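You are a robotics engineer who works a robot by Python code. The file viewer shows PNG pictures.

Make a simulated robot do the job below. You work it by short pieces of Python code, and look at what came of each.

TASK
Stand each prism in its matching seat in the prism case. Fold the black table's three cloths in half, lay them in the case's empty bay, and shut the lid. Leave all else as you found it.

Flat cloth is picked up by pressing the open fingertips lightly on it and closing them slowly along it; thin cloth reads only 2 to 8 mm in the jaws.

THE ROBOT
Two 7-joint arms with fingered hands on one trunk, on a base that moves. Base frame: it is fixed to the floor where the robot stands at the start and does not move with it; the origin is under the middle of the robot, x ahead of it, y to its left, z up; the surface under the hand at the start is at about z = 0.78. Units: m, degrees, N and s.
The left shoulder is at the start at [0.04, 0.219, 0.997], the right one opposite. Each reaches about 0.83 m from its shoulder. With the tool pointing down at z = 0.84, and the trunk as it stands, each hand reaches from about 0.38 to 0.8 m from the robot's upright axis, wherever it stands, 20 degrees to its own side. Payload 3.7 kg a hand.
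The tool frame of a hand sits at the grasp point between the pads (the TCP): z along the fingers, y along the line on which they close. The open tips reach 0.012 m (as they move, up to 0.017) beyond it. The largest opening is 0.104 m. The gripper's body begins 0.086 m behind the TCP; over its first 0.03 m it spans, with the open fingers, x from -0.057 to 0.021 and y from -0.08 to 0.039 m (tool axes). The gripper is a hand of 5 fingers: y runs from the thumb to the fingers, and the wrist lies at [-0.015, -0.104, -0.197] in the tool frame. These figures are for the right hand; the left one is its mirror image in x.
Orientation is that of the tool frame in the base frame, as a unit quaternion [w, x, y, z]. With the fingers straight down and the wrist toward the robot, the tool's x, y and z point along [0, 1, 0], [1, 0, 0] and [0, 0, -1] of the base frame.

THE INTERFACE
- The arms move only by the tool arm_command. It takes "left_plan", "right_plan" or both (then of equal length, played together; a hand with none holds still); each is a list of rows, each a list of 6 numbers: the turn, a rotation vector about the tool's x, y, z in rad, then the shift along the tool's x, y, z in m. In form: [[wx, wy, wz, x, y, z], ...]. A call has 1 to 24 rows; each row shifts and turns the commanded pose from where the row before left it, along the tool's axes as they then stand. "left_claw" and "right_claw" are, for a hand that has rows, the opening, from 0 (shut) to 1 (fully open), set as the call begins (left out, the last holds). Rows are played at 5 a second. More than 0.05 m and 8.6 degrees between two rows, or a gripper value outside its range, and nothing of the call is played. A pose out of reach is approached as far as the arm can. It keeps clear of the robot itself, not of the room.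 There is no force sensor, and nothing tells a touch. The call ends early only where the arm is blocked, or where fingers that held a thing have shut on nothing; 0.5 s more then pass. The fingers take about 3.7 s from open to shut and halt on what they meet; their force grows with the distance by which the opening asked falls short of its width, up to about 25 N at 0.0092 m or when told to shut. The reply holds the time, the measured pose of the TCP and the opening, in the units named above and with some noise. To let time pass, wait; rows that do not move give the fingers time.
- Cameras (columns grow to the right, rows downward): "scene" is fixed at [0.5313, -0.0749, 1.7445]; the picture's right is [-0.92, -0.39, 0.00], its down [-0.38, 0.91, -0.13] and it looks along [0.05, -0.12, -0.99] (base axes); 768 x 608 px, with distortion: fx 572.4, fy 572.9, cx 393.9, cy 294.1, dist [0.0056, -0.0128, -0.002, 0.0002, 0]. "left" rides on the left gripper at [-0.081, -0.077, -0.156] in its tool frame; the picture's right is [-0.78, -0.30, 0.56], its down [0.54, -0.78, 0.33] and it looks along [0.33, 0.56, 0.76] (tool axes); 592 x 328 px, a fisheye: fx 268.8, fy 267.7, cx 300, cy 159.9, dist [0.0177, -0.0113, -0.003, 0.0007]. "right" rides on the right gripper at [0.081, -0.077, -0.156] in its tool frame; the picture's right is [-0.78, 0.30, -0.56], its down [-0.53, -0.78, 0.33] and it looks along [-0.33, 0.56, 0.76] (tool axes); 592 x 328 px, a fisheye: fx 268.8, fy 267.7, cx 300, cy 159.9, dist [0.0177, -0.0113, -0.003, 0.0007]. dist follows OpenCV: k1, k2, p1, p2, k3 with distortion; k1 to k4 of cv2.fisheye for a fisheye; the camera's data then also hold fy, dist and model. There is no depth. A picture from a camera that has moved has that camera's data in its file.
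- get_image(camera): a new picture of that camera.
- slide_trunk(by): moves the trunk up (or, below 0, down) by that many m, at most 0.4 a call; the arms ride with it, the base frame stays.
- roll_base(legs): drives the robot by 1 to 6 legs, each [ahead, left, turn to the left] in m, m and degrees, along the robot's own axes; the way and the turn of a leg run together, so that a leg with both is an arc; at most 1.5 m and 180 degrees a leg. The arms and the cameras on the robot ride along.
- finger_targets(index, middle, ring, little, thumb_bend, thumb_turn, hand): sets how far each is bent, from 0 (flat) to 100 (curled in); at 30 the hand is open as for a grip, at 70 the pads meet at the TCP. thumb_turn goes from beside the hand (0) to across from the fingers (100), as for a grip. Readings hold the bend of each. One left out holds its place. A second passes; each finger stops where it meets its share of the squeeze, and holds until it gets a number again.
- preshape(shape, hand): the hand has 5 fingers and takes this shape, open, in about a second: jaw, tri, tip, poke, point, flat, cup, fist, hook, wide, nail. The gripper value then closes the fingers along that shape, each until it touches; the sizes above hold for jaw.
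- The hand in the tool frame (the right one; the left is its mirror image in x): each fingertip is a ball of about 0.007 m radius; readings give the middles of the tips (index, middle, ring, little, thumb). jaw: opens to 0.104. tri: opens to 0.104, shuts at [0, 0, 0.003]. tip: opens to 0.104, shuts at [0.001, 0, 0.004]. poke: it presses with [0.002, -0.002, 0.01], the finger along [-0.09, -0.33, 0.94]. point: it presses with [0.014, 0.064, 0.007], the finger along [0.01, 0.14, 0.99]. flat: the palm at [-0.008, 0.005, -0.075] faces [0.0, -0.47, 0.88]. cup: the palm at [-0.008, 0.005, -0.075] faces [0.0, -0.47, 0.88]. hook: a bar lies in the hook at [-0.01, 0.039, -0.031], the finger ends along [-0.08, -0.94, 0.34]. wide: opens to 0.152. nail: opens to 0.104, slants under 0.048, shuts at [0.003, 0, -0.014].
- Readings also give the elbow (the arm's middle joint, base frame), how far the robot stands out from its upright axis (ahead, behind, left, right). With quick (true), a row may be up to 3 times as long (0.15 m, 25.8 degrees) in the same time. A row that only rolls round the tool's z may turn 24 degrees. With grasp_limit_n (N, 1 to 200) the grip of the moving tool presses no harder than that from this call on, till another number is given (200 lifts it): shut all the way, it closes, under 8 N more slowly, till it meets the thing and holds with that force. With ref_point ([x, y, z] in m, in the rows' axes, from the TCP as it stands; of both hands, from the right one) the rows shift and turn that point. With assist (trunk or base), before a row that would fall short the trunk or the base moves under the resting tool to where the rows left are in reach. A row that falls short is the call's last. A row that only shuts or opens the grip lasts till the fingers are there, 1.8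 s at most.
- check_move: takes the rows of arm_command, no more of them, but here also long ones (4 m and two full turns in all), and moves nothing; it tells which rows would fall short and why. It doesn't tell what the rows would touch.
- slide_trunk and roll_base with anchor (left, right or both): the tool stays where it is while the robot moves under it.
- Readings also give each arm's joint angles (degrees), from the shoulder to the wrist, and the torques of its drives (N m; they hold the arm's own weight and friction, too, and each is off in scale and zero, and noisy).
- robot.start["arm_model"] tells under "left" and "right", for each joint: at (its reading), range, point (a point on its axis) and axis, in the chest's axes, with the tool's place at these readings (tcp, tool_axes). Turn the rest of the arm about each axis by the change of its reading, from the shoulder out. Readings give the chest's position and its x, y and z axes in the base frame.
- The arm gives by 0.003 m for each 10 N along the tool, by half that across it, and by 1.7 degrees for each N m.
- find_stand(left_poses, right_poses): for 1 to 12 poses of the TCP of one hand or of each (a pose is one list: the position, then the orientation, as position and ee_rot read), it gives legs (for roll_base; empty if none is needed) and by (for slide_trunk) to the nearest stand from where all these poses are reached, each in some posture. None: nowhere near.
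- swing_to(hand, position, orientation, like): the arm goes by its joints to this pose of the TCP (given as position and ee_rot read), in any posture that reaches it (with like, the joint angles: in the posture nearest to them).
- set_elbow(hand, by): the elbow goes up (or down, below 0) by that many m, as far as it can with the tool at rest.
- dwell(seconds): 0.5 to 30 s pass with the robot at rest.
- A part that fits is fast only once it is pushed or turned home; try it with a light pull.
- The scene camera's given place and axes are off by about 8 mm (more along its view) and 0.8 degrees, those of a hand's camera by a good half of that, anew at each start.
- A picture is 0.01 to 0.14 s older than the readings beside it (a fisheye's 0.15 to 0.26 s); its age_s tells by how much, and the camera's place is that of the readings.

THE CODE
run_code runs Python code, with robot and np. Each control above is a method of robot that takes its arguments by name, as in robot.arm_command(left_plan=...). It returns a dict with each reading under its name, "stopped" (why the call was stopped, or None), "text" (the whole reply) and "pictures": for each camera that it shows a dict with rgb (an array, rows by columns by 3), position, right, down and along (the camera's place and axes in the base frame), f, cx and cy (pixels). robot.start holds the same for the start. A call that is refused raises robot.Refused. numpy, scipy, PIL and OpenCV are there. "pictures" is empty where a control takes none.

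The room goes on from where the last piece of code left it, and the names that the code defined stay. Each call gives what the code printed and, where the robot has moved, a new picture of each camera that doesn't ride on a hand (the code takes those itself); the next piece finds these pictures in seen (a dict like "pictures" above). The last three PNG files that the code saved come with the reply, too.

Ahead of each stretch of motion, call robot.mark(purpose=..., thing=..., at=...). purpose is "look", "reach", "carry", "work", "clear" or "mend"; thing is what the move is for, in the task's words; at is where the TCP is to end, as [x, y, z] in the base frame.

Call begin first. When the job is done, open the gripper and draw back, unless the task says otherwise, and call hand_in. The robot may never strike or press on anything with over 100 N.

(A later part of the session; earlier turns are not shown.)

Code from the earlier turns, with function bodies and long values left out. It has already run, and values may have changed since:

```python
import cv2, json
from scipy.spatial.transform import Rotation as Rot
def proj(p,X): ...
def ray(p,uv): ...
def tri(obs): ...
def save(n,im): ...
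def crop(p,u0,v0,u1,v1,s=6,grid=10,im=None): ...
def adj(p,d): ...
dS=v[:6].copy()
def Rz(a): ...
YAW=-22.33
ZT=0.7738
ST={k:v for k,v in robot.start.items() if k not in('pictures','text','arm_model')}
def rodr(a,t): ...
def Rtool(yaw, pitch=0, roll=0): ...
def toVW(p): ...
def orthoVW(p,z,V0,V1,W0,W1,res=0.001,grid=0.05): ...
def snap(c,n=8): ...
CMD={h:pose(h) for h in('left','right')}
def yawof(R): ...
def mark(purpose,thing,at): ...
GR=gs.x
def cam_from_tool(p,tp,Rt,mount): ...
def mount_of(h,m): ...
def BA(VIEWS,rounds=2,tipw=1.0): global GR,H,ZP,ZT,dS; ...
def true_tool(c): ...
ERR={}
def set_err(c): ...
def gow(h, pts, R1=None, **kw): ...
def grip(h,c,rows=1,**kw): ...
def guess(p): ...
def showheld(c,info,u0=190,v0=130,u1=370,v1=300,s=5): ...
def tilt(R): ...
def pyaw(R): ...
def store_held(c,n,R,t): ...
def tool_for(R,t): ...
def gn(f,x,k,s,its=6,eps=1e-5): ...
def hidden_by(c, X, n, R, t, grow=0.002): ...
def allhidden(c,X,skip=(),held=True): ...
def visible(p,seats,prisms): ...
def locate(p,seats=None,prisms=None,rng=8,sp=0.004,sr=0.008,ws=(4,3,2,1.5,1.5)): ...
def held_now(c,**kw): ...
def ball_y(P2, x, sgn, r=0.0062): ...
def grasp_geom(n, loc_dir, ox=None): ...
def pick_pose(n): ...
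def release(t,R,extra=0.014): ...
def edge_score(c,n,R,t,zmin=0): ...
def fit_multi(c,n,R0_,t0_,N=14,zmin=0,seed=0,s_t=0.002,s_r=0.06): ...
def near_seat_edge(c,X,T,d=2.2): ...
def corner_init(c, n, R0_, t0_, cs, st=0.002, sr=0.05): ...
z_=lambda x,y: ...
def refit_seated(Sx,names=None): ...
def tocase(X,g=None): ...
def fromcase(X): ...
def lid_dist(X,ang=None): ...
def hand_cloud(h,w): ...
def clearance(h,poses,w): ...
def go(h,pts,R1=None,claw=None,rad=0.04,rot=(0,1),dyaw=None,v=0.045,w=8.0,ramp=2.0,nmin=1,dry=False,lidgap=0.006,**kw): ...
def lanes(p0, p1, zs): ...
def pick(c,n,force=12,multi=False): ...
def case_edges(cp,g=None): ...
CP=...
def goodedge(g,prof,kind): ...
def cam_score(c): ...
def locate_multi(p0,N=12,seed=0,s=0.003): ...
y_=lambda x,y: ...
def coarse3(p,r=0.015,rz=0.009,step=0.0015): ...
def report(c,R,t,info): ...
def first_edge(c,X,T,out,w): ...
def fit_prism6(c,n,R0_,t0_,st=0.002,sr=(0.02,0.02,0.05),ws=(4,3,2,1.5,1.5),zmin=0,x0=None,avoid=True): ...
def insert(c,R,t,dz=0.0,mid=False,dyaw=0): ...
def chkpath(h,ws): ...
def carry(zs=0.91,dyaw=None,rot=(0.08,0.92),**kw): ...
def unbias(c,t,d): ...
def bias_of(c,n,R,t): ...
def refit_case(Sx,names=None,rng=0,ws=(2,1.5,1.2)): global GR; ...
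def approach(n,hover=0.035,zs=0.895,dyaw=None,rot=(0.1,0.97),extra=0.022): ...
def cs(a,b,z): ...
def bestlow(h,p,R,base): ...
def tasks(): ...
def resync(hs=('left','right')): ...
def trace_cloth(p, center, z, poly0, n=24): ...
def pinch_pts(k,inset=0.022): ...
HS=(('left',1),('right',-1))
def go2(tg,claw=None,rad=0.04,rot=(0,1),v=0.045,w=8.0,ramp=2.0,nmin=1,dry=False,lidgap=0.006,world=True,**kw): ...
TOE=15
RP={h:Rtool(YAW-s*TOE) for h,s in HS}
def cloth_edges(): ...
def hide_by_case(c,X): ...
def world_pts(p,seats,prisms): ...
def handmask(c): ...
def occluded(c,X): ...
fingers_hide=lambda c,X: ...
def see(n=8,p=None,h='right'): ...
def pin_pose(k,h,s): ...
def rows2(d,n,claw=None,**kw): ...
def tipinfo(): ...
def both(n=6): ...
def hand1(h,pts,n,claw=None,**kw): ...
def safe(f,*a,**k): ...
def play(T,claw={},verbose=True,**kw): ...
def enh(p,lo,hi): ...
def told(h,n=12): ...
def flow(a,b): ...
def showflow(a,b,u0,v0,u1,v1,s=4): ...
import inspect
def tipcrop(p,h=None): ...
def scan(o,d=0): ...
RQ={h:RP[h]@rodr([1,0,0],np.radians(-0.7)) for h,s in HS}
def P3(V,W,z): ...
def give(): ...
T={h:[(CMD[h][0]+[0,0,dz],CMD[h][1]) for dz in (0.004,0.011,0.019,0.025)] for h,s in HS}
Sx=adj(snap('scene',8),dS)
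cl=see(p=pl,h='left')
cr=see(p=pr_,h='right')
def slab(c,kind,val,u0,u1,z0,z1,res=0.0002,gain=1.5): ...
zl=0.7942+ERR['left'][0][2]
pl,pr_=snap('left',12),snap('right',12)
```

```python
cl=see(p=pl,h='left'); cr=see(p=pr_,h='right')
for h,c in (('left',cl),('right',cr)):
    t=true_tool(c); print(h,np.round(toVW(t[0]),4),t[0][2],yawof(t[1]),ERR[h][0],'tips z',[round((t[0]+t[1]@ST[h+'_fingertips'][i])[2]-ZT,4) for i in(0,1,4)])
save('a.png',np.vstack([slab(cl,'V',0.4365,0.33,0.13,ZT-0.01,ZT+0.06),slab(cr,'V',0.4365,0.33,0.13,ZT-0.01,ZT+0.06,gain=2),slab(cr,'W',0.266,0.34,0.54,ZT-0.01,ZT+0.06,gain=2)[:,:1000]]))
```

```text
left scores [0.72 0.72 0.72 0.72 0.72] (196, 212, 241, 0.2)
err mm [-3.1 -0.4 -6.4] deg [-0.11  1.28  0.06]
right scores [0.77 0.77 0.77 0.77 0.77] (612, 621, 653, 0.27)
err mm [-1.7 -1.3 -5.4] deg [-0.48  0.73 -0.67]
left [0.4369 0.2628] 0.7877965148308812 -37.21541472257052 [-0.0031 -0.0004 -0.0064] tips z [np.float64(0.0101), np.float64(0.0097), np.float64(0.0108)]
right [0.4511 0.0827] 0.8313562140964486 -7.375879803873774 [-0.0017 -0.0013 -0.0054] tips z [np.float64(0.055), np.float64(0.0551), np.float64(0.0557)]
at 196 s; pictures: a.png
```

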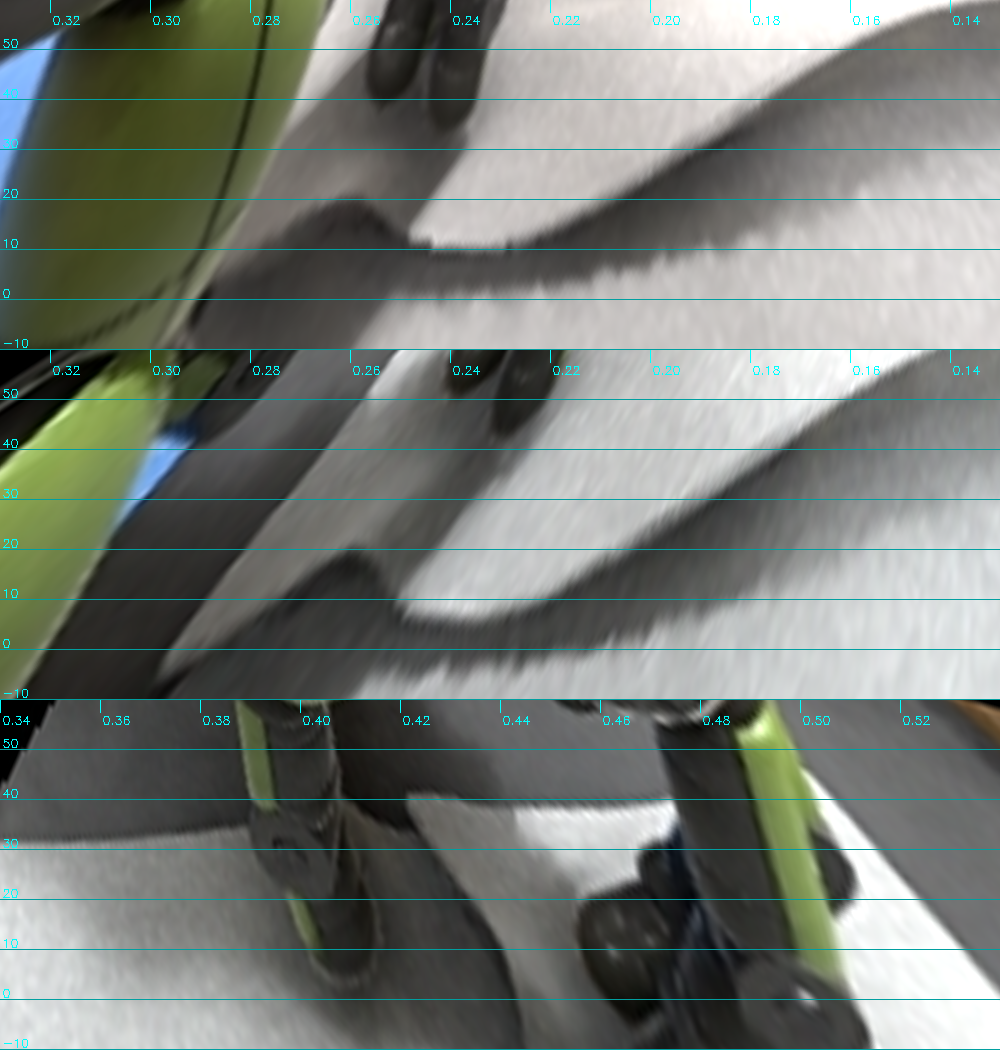

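```python
h='left'; p0,R0_=CMD[h]
R1_=R0_@rodr([1,0,0],np.radians(1.5)); print('finger side rises mm',((R1_@[0,0.026,0])[2]-(R0_@[0,0.026,0])[2])*1e3)
mark('mend','grey cloth',P3(0.436,0.264,0.788))
safe(play,{h:[(p0+[0,0,0.0006],R1_)]}); give()
safe(play,{h:[CMD[h]]*8},{h:0},grasp_limit_n=14); give()
pl,pr_=snap('left',12),snap('right',12)
save('a.png',np.vstack([crop(pr_,45,30,205,120,6,im=enh(pr_,20,140)),crop(pl,240,150,400,260,6,im=enh(pl,30,190))]))
Sx=adj(snap('scene',8),dS)
save('s.png',orthoVW(Sx,ZT,0.27,0.62,-0.02,0.36,res=0.0005,grid=0.02))
```

```text
finger side rises mm -0.6806356283984581
left rows 1 at [0.5089 0.0766 0.7956] off mm [ 1.9 -1.   0.8] deg [-0.1 -0.2  0.2] open 0.0361 t 197.2
left give [ 1.5 -0.5  2.3] cmd z 0.7948 open 0.0361 [[-8.1, 25.0, 3.9], [8.2, 26.1, 4.2], [0.0, -26.2, 3.0]]
right give [-0.5 -0.1  0.4] cmd z 0.8368 open 0.0 [[9.2, -2.0, 2.9], [-7.8, -2.0, 2.8], [1.2, -8.8, 2.1]]
left rows 8 at [0.5088 0.0764 0.7965] off mm [ 1.8 -1.2  1.7] deg [-0.2 -0.1  0.2] open 0.0 t 200.7
left give [ 1.3 -0.6  3.1] cmd z 0.7948 open 0.0 [[-7.4, 13.0, 3.7], [9.2, 10.4, 4.2], [0.4, -2.3, 3.7]]
right give [-0.4  0.1  0.5] cmd z 0.8368 open 0.0 [[8.7, -2.2, 2.2], [-7.8, -2.0, 2.8], [1.2, -8.8, 2.1]]
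at 202 s; pictures: scene, a.png, s.png
```

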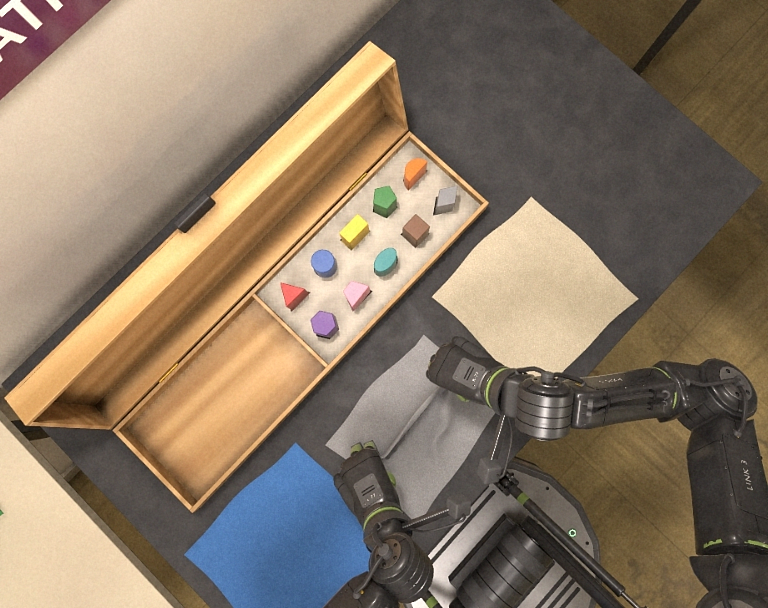

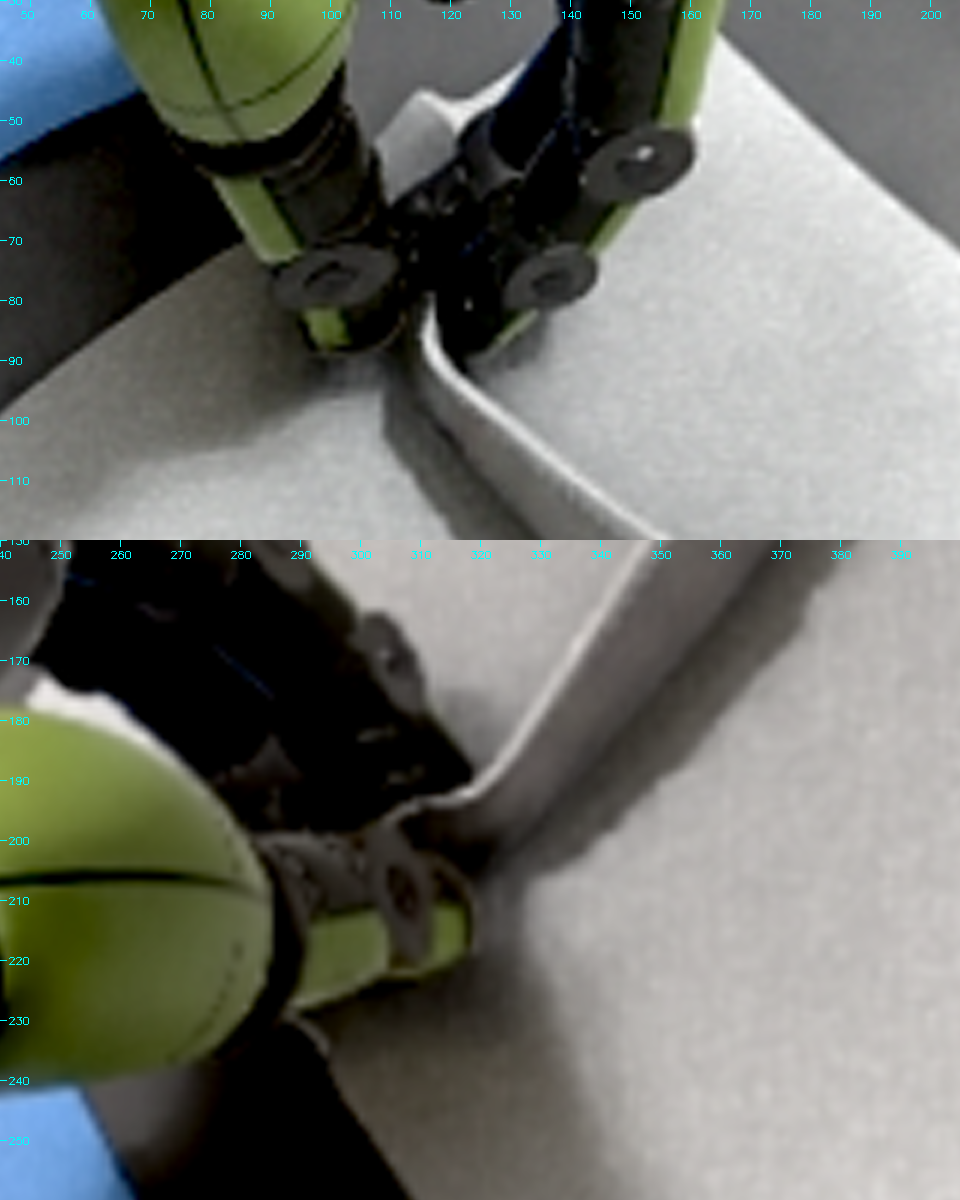

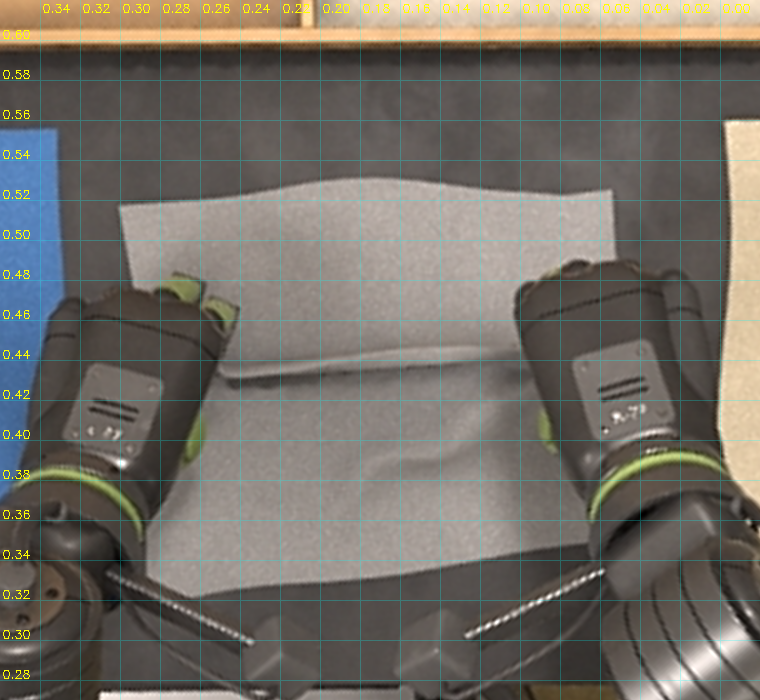

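```python
def boxd(c,lo,hi):
    o=np.maximum(np.array(lo)-c,c-np.array(hi)); return np.where((o>0).any(1),np.linalg.norm(np.maximum(o,0),axis=1),o.max(1))
def case_dist(X):
    c=tocase(X); a0,a1,b0,b1,t,bd=CP[:6]; zr=CP[7]
    B={'front':([a0,b0,ZT],[a0+t,b1,zr]),'back':([a1-t,b0,ZT],[a1,b1,zr]),'left':([a0,b1-t,ZT],[a1,b1,zr]),'div':([a0,bd-0.003,ZT],[a1,bd+0.003,zr]),'prisms':([-0.025,-0.33,ZT],[0.10,0.025,0.842])}
    return {k:boxd(c,*v) for k,v in B.items()}
def gaps(h,p,R,w=0.0):
    hc=hand_cloud(h,w); X=hc[:,:3]@R.T+p; d=case_dist(X); d['lid']=lid_dist(X)
    return {k:round((v-hc[:,3]).min()*1e3) for k,v in d.items()}
CY=GR[2]
def Rc(s,pitch,toe=TOE):
    # pitch about the case's long axis, then toe-in kept about the tool's own z
    return Rtool(CY,pitch)@rodr([0,0,1],np.radians(s*toe))
print([yawof(Rc(s,0)) for h,s in HS])
BAYB=0.198; HB=0.0915
for a,z,pt in((0.105,0.945,20),(0.105,0.887,20),(0.105,0.887,25),(0.105,0.887,15),(0.06,0.835,15),(0.017,0.80,10),(0.017,0.80,0)):
    for h,s in HS: print(a,z,pt,h,gaps(h,cs(a,BAYB+s*HB,z),Rc(s,pt),0.0 if z>0.81 else 0.03))
```

```text
[np.float64(-37.02396229401544), np.float64(-7.023962294015443)]
0.105 0.945 20 left {'front': 177, 'back': 122, 'left': 133, 'div': 257, 'prisms': 265, 'lid': 13}
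0.105 0.945 20 right {'front': 177, 'back': 122, 'left': 257, 'div': 132, 'prisms': 118, 'lid': 13}
0.105 0.887 20 left {'front': 131, 'back': 66, 'left': 83, 'div': 233, 'prisms': 238, 'lid': 3}
0.105 0.887 20 right {'front': 131, 'back': 66, 'left': 234, 'div': 82, 'prisms': 79, 'lid': 3}
0.105 0.887 25 left {'front': 124, 'back': 65, 'left': 82, 'div': 232, 'prisms': 231, 'lid': 7}
0.105 0.887 25 right {'front': 124, 'back': 65, 'left': 232, 'div': 82, 'prisms': 80, 'lid': 7}
0.105 0.887 15 left {'front': 138, 'back': 66, 'left': 82, 'div': 233, 'prisms': 246, 'lid': -1}
0.105 0.887 15 right {'front': 138, 'back': 66, 'left': 233, 'div': 82, 'prisms': 79, 'lid': -1}
0.06 0.835 15 left {'front': 70, 'back': 48, 'left': 47, 'div': 215, 'prisms': 220, 'lid': 35}
0.06 0.835 15 right {'front': 70, 'back': 48, 'left': 215, 'div': 47, 'prisms': 44, 'lid': 35}
0.017 0.8 10 left {'front': 14, 'back': 52, 'left': 25, 'div': 205, 'prisms': 218, 'lid': 59}
0.017 0.8 10 right {'front': 14, 'back': 52, 'left': 206, 'div': 24, 'prisms': 37, 'lid': 59}
0.017 0.8 0 left {'front': 22, 'back': 44, 'left': 18, 'div': 207, 'prisms': 219, 'lid': 52}
0.017 0.8 0 right {'front': 22, 'back': 44, 'left': 207, 'div': 18, 'prisms': 37, 'lid': 52}
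at 202 s; pictures: none, as the robot has not moved
```

```python
mark('work','grey cloth',P3(0.465,0.09,0.945))
pL=CMD['left'][0]+ERR['left'][0]; pR=CMD['right'][0]+ERR['right'][0]
ERR['left']=(np.array([-0.0045,0.001,-0.0075]),Rot.from_rotvec(np.radians([-0.2,0.8,0])).as_matrix())
tg={'left':([pL+[0,0,0.06],P3(0.462,0.272,0.945)],Rc(1,8)),'right':([pR+[0,0,0.03],P3(0.464,0.089,0.943)],Rc(-1,8))}
safe(go2,tg,v=0.016,rot=(0.3,1),rad=0.03); give()
pl,pr_=snap('left',8),snap('right',8)
save('b.png',np.vstack([cv2.resize(pl['rgb'],None,fx=1.6,fy=1.6),cv2.resize(pr_['rgb'],None,fx=1.6,fy=1.6)]))
Sx=adj(snap('scene',8),dS)
save('s.png',orthoVW(Sx,ZT+0.05,0.30,0.62,-0.02,0.36,res=0.0005,grid=0.02))
```

```text
lid clearance mm 282 rows 13
left rows 13 at [0.5362 0.0745 0.9515] off mm [ 1.  -0.6 -1. ] deg [-0.1 -0.1  0.1] open 0.0 t 204.6
right rows 13 at [ 0.4649 -0.0922  0.9486] off mm [0.2 0.4 0.2] deg [-0.1  0.2 -0.3] open 0.0 t 204.6
left [96.6, 19.3, -89.0, 113.0, 51.7, -84.1, 79.8] elbow V,W,z [0.336 0.607] 1.129
right [45.6, 47.1, -25.9, 127.7, 49.4, -93.6, 32.9] elbow V,W,z [ 0.211 -0.146] 0.951
left give [ 0.6 -0.1  0.7] cmd z 0.9525 open 0.0 [[-7.4, 13.0, 3.7], [8.6, 10.2, 6.1], [-0.5, -1.1, 3.6]]
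right give [-0.4  0.1  0.2] cmd z 0.9484 open 0.0 [[9.1, -2.3, 3.3], [-7.8, -2.0, 2.8], [1.2, -8.8, 2.1]]
at 206 s; pictures: scene, b.png, s.png
```

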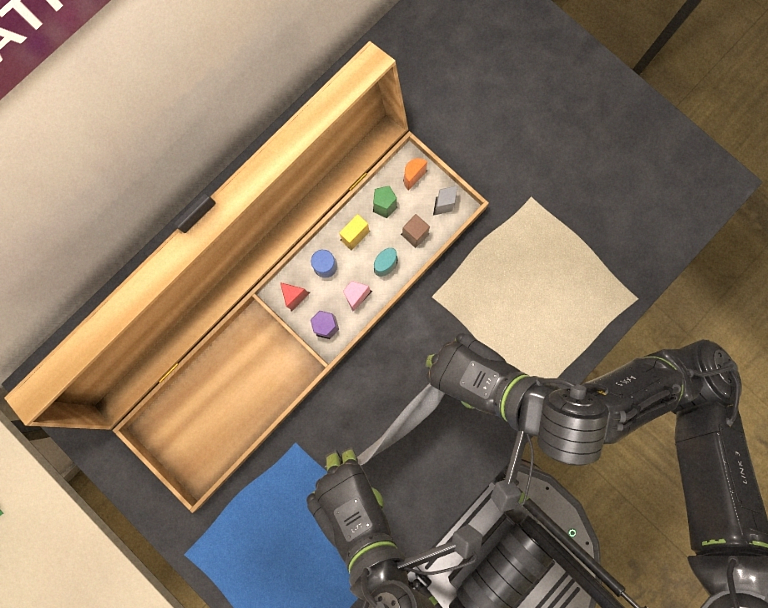

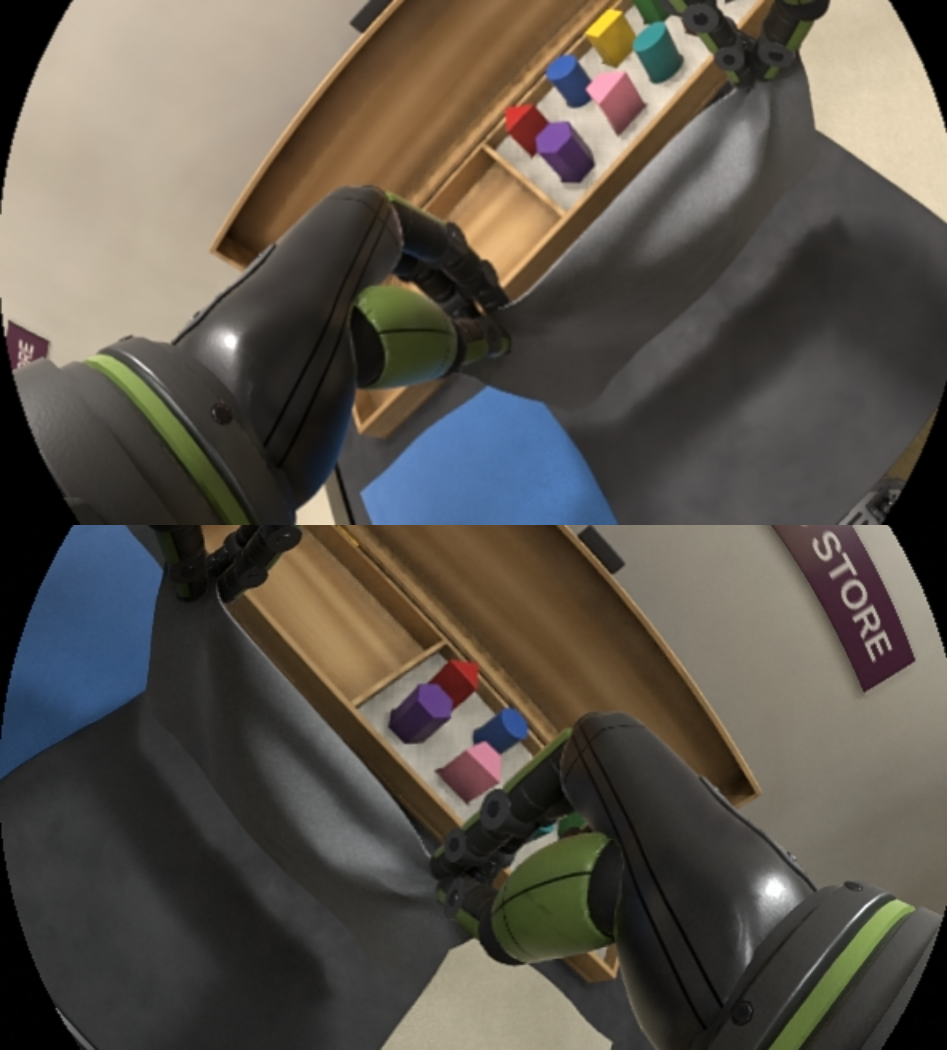

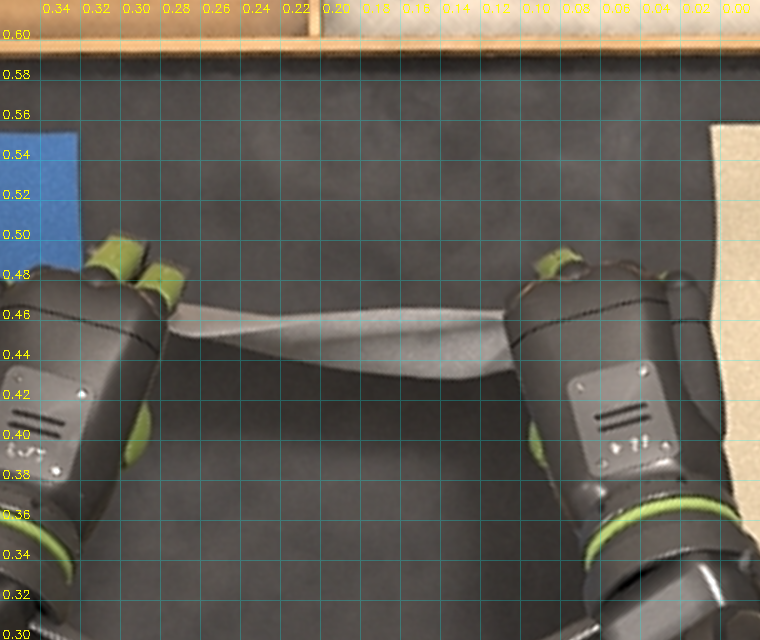

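```python
pl,pr_=snap('left',16),snap('right',16)
cl=see(p=pl,h='left'); cr=see(p=pr_,h='right')
for h,c in (('left',cl),('right',cr)):
    t=true_tool(c); print(h,np.round(toVW(t[0]),4),t[0][2],yawof(t[1]),ERR[h][0])
save('a.png',np.vstack([slab(cl,'V',0.46,0.34,0.02,ZT-0.01,ZT+0.19,res=0.00035,gain=2.5),slab(cr,'V',0.46,0.34,0.02,ZT-0.01,ZT+0.19,res=0.00035,gain=3)]))
```

```text
left scores [0.75 0.75 0.75 0.75 0.75] (808, 830, 920, 0.26)
err mm [-4.2  0.9 -8.3] deg [-0.12  0.65 -0.16]
right scores [0.77 0.77 0.77 0.77 0.77] (530, 542, 599, 0.25)
err mm [-1.5 -0.7 -4.9] deg [-0.48  0.69 -1.02]
left [0.4623 0.272 ] 0.9442473921001044 -37.18876207237771 [-0.0042  0.0009 -0.0083]
right [0.4639 0.0897] 0.9435468476812556 -7.382183835641904 [-0.0015 -0.0007 -0.0049]
at 208 s; pictures: a.png
```

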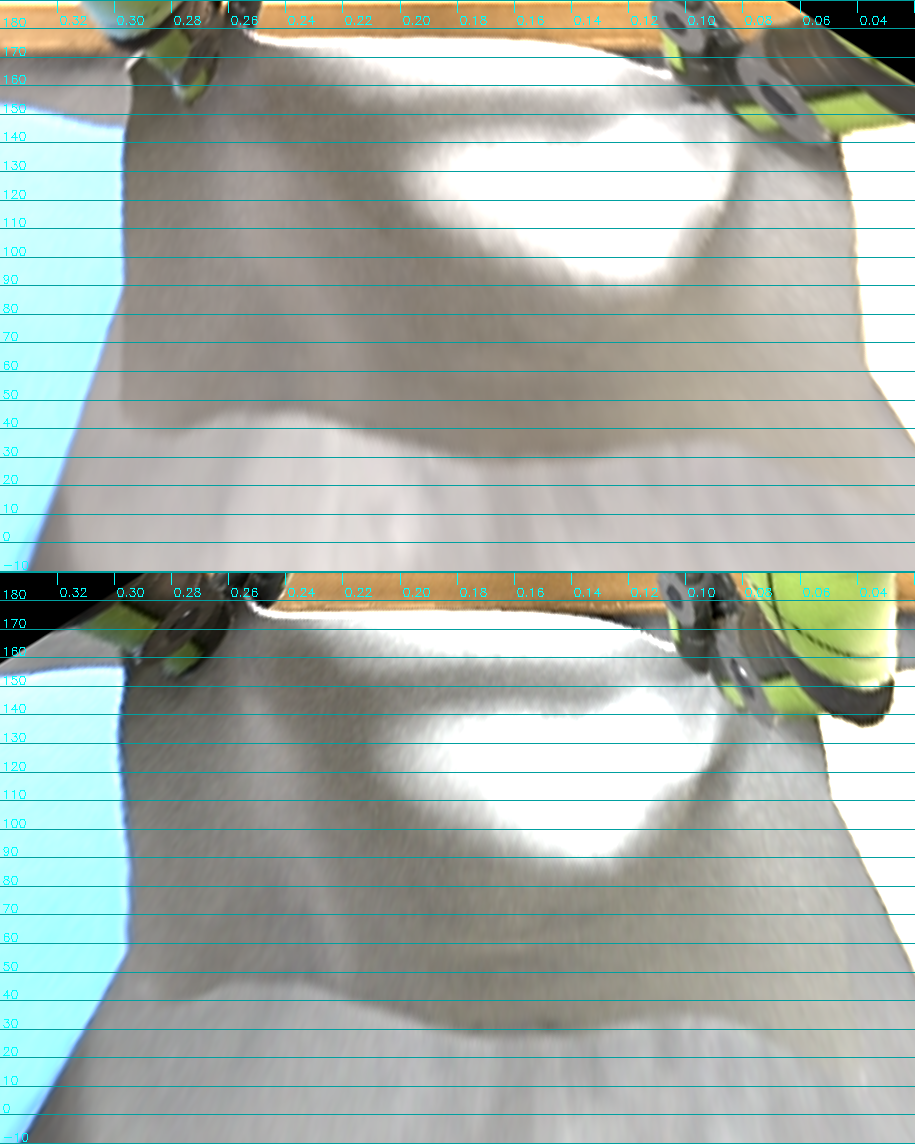

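```python
mark('carry','grey cloth',cs(0.085,BAYB-HB,0.948))
tg={h:([cs(-0.15,BAYB+s*HB-0.04,0.962),cs(-0.06,BAYB+s*HB,0.968),cs(0.03,BAYB+s*HB,0.962),cs(0.085,BAYB+s*HB,0.946)],Rc(s,28)) for h,s in HS}
T=go2(tg,v=0.03,rad=0.05,dry=True)
safe(go2,tg,v=0.03,rad=0.05,ramp=3); tipinfo()
pl,pr_=snap('left',8),snap('right',8)
save('b.png',np.vstack([cv2.resize(pl['rgb'],None,fx=1.6,fy=1.6),cv2.resize(pr_['rgb'],None,fx=1.6,fy=1.6)]))
Sx=adj(snap('scene',8),dS)
save('s.png',orthoVW(Sx,0.811,0.56,0.86,0.15,0.55,res=0.0005,grid=0.02))
```

```text
lid clearance mm 39 rows 15
every row is in reach
lid clearance mm 39 rows 16
left rows 16 at [0.8567 0.1345 0.9535] off mm [ 1.5 -0.2 -0.8] deg [-0.  -0.1  0.2] open 0.0 t 212.9
right rows 16 at [ 0.7847 -0.0322  0.9513] off mm [0.8 1.2 0.4] deg [-0.2  0.   0.1] open 0.0 t 212.9
left [88.6, 29.2, -89.9, 68.9, 40.9, -37.5, 46.9] elbow V,W,z [0.318 0.657] 1.0879
right [67.8, 8.3, -48.3, 64.2, 17.9, -53.6, 27.1] elbow V,W,z [0.335 0.051] 0.9881
left open 0.0 [[-0.0074, 0.013, 0.0037], [0.0086, 0.0102, 0.0061], [-0.0012, -0.0012, 0.0042]] off [ 1.5 -0.2 -0.8]
right open 0.0 [[0.0089, -0.0023, 0.0025], [-0.0078, -0.002, 0.0028], [0.0012, -0.0088, 0.0021]] off [0.8 1.2 0.4]
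at 214 s; pictures: scene, b.png, s.png
```

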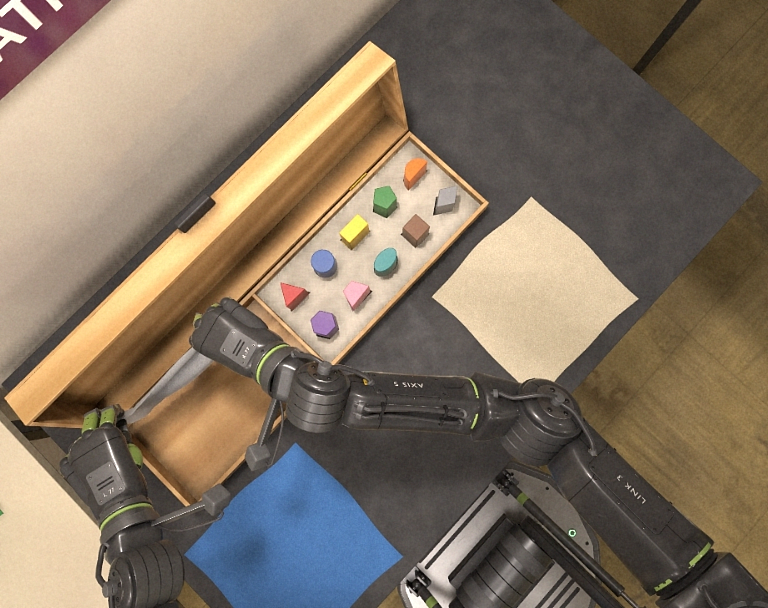

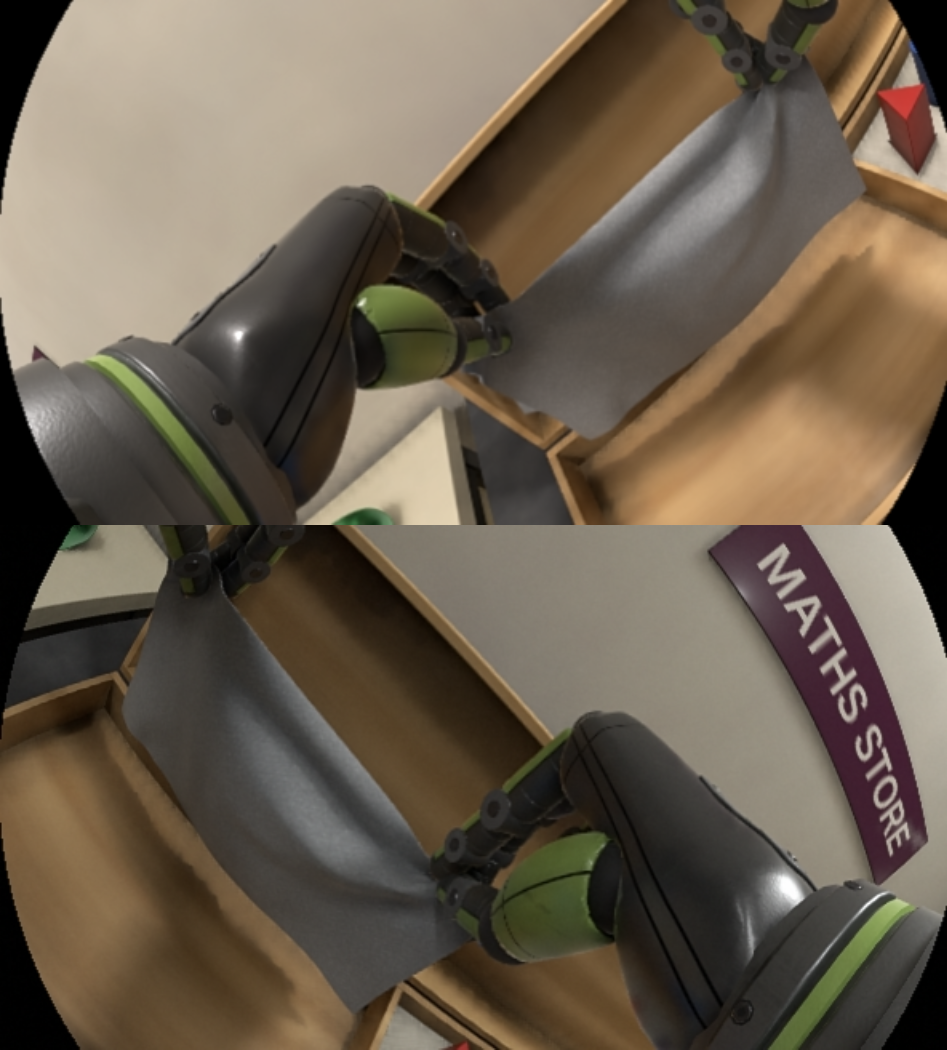

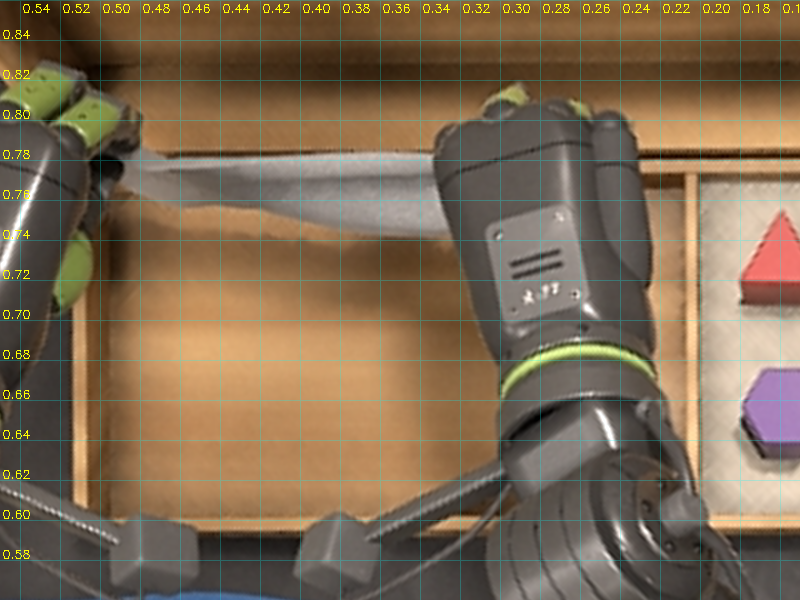

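```python
pl,pr_=snap('left',12),snap('right',12)
cl=see(p=pl,h='left'); cr=see(p=pr_,h='right')
for h,c in (('left',cl),('right',cr)):
    t=true_tool(c); print(h,np.round(tocase(t[0]),4),ERR[h][0])
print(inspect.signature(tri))
def tri2(ul,ur):
    o1,o2=cl['position'],cr['position']; d1=ray(cl,*ul) if len(inspect.signature(ray).parameters)>2 else ray(cl,ul); d2=ray(cr,*ur) if len(inspect.signature(ray).parameters)>2 else ray(cr,ur)
    d1=np.ravel(d1); d2=np.ravel(d2); t=np.linalg.lstsq(np.c_[d1,-d2],o2-o1,rcond=None)[0]; a,b=o1+t[0]*d1,o2+t[1]*d2
    return np.round(tocase((a+b)/2),4),round(np.linalg.norm(a-b)*1e3,1)
print(tri2((369,274),(77,120)),tri2((541,120),(221,306)))
def slabc(c,kind,val,u0,u1,z0,z1,res=0.0004,gain=1.5):
    Us=np.arange(u0,u1,res*np.sign(u1-u0)); Zs=np.arange(z1,z0,-res); UU,ZZ=np.meshgrid(Us,Zs); F=np.full_like(UU,val)
    X=fromcase(np.stack([F,UU,ZZ] if kind=='a' else [UU,F,ZZ],-1).reshape(-1,3))
    uv=proj(c,X).reshape(*UU.shape,2).astype(np.float32)
    im=np.clip(cv2.remap(c['f32'].astype(np.float32),uv[...,0],uv[...,1],cv2.INTER_CUBIC)*gain,0,255).astype(np.uint8)
    for v in np.arange(np.ceil(min(u0,u1)*50)/50,max(u0,u1),0.02):
        k=int(abs(v-u0)/res); cv2.line(im,(k,0),(k,12),(0,255,255),1); cv2.putText(im,'%.2f'%v,(k+2,24),0,0.4,(0,255,255),1)
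    for z in np.arange(np.ceil(z0*50)/50,z1,0.02):
        k=int((z1-z)/res); cv2.line(im,(0,k),(im.shape[1],k),(0,160,160),1); cv2.putText(im,'%.2f'%z,(2,k-2),0,0.4,(0,255,255),1)
    return im
save('a.png',np.vstack([slabc(cl,'a',0.09,0.37,0.03,0.77,0.97),slabc(cr,'a',0.09,0.37,0.03,0.77,0.97)]))
```

```text
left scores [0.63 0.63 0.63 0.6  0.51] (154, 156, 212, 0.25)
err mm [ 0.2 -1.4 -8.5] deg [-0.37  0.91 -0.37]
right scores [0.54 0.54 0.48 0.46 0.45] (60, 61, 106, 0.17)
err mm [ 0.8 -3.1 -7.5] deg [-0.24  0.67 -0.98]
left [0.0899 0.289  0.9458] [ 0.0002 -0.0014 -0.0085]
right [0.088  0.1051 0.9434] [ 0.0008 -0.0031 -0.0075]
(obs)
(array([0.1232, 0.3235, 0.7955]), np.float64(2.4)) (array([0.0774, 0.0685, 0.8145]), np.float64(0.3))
at 217 s; pictures: a.png
```

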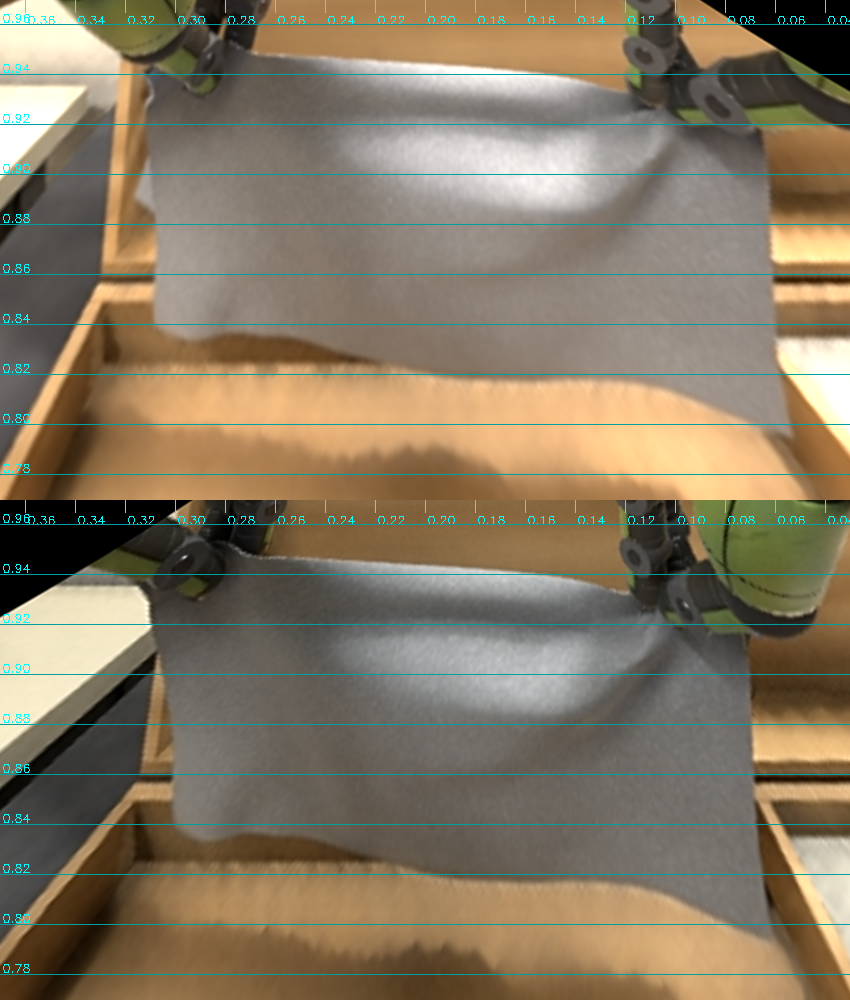

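```python
mark('carry','grey cloth',cs(0.085,BAYB-HB,0.893))
DA={'left':0.0,'right':0.014}
tg={h:([cs(0.092+DA[h],BAYB+s*HB,0.922),cs(0.088+DA[h],BAYB+s*HB,0.910),cs(0.070+DA[h],BAYB+s*HB,0.892)],Rc(s,28)) for h,s in HS}
safe(go2,tg,v=0.012,rad=0.008,lidgap=0.003)
def look2():
    global pl,pr_,Sx
    pl,pr_=snap('left',8),snap('right',8)
    save('b.png',np.vstack([cv2.resize(pl['rgb'],None,fx=1.6,fy=1.6),cv2.resize(pr_['rgb'],None,fx=1.6,fy=1.6)]))
    Sx=adj(snap('scene',8),dS)
look2()
```

```text
lid clearance mm 15 rows 8
left rows 8 at [0.838  0.1419 0.8991] off mm [ 1.1 -0.7 -1.4] deg [-0.4  0.1 -0. ] open 0.0 t 218.5
right rows 8 at [ 0.7807 -0.0292  0.8996] off mm [0.  1.4 0.1] deg [0.1 0.  0.1] open 0.0 t 218.5
left [82.2, 31.7, -89.5, 74.5, 29.3, -37.5, 55.9] elbow V,W,z [0.309 0.669] 1.057
right [62.3, 8.5, -48.9, 64.3, 13.4, -49.4, 29.6] elbow V,W,z [0.323 0.051] 0.96
at 219 s; pictures: scene, b.png
```

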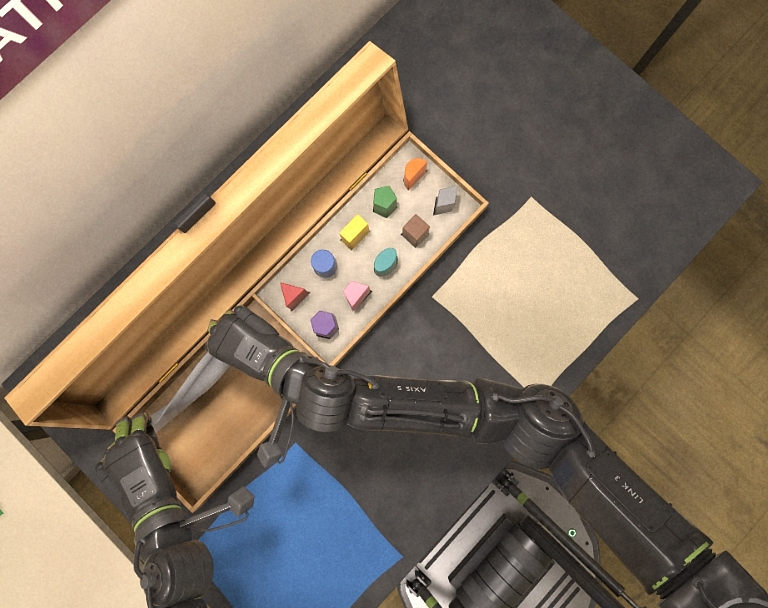

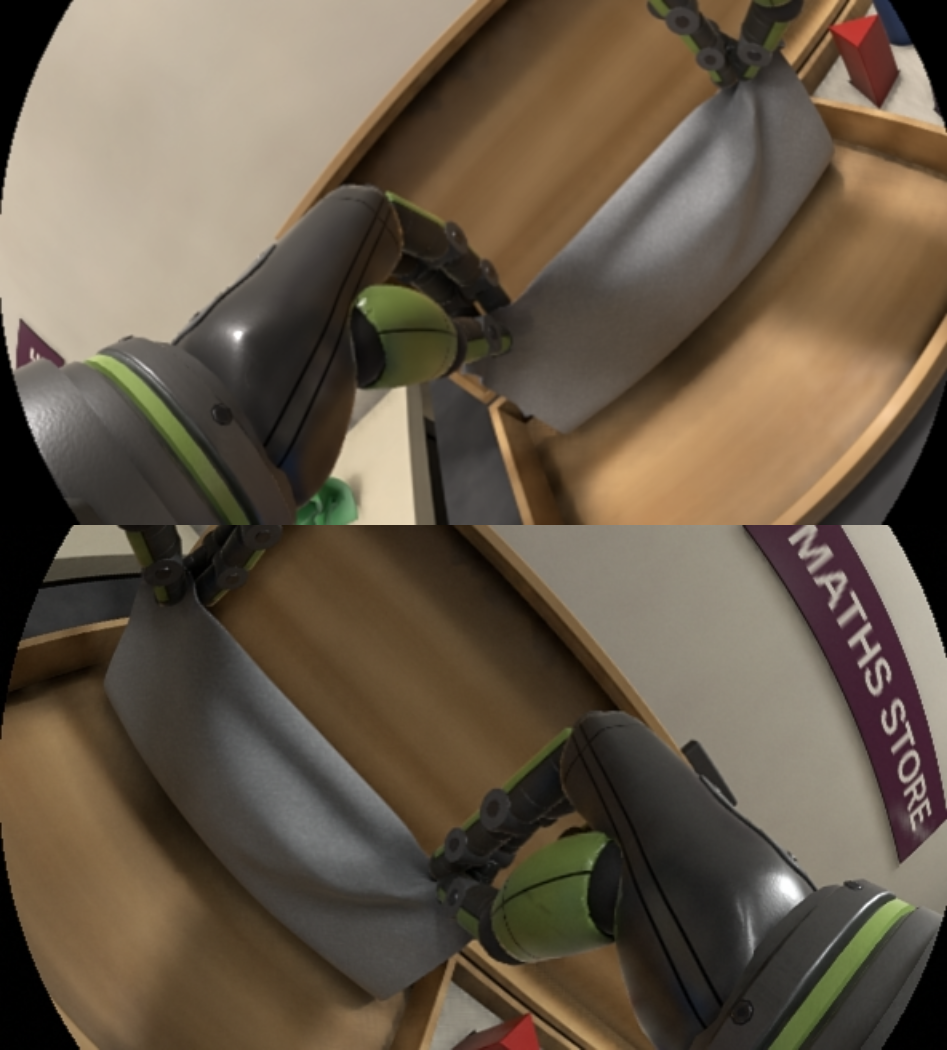

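```python
mark('carry','grey cloth',cs(0.095,BAYB-HB,0.862))
DA={'left':0.0,'right':0.008}
tg={h:([cs(0.076+DA[h],BAYB+s*HB,0.882),cs(0.090+DA[h],BAYB+s*HB,0.872),cs(0.090+DA[h],BAYB+s*HB,0.861)],Rc(s,28)) for h,s in HS}
for h,s in HS: print(h,gaps(h,tg[h][0][-1],tg[h][1]))
safe(go2,tg,v=0.010,rad=0.008,lidgap=0.003)
look2()
save('s.png',orthoVW(Sx,0.811,0.56,0.86,0.15,0.55,res=0.0005,grid=0.02))
```

```text
left {'front': 90, 'back': 47, 'left': 64, 'div': 209, 'prisms': 216, 'lid': 20}
right {'front': 95, 'back': 43, 'left': 209, 'div': 63, 'prisms': 67, 'lid': 12}
lid clearance mm 12 rows 6
left rows 6 at [0.8562 0.1353 0.8688] off mm [ 0.7  0.2 -0.7] deg [-0.1 -0.2 -0.1] open 0.0 t 220.1
right rows 6 at [ 0.7938 -0.0345  0.8686] off mm [0.1 1.3 0.1] deg [-0.3 -0.1  0.2] open 0.0 t 220.1
left [79.3, 27.8, -89.5, 65.9, 27.6, -32.4, 55.2] elbow V,W,z [0.316 0.651] 1.041
right [62.3, 6.7, -50.9, 56.7, 12.4, -42.8, 30.6] elbow V,W,z [0.324 0.061] 0.9582
at 221 s; pictures: scene, b.png, s.png
```

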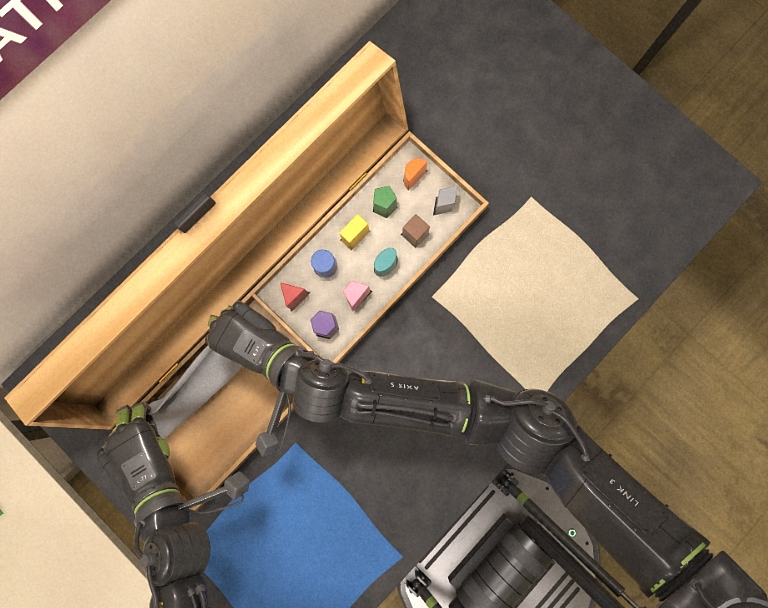

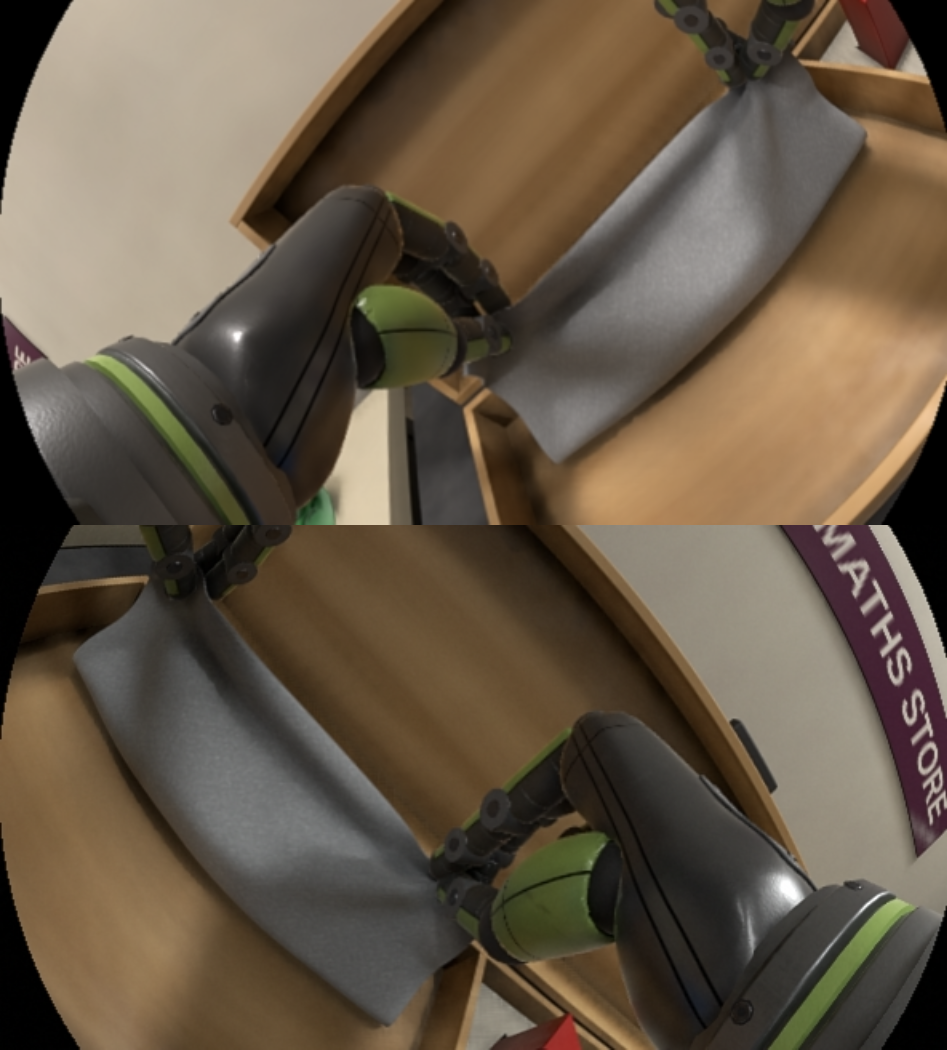

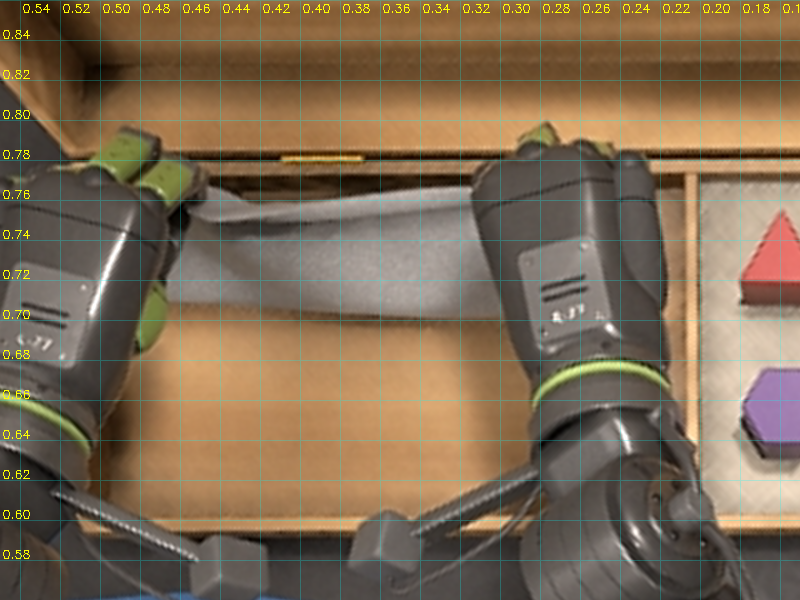

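```python
mark('carry','grey cloth',cs(0.035,BAYB-HB,0.808))
DA={'left':0.0,'right':0.004}
tg={h:([cs(0.074+DA[h],BAYB+s*HB,0.849),cs(0.046+DA[h],BAYB+s*HB,0.820),cs(0.034+DA[h],BAYB+s*HB,0.808)],Rc(s,8)) for h,s in HS}
for h,s in HS: print(h,gaps(h,tg[h][0][-1],tg[h][1]))
safe(go2,tg,v=0.012,rad=0.01,lidgap=0.003,rot=(0.25,1))
look2()
save('s.png',orthoVW(Sx,0.785,0.56,0.86,0.15,0.55,res=0.0004,grid=0.02))
```

```text
left {'front': 41, 'back': 46, 'left': 27, 'div': 209, 'prisms': 217, 'lid': 51}
right {'front': 44, 'back': 43, 'left': 209, 'div': 27, 'prisms': 34, 'lid': 47}
lid clearance mm 13 rows 9
left rows 9 at [0.8052 0.1559 0.8153] off mm [ 1.6 -0.2 -1.2] deg [-0.3 -0.3 -0.2] open 0.0 t 223.1
right rows 9 at [ 0.7385 -0.0122  0.8153] off mm [ 0.5  1.1 -0.2] deg [-0.4  0.2  0. ] open 0.0 t 223.1
left [82.3, 28.0, -95.5, 66.6, 57.0, -40.4, 39.4] elbow V,W,z [0.318 0.652] 1.055
right [61.2, 6.9, -50.1, 58.8, 27.1, -59.7, 23.9] elbow V,W,z [0.322 0.059] 0.9542
at 223 s; pictures: scene, b.png, s.png
```

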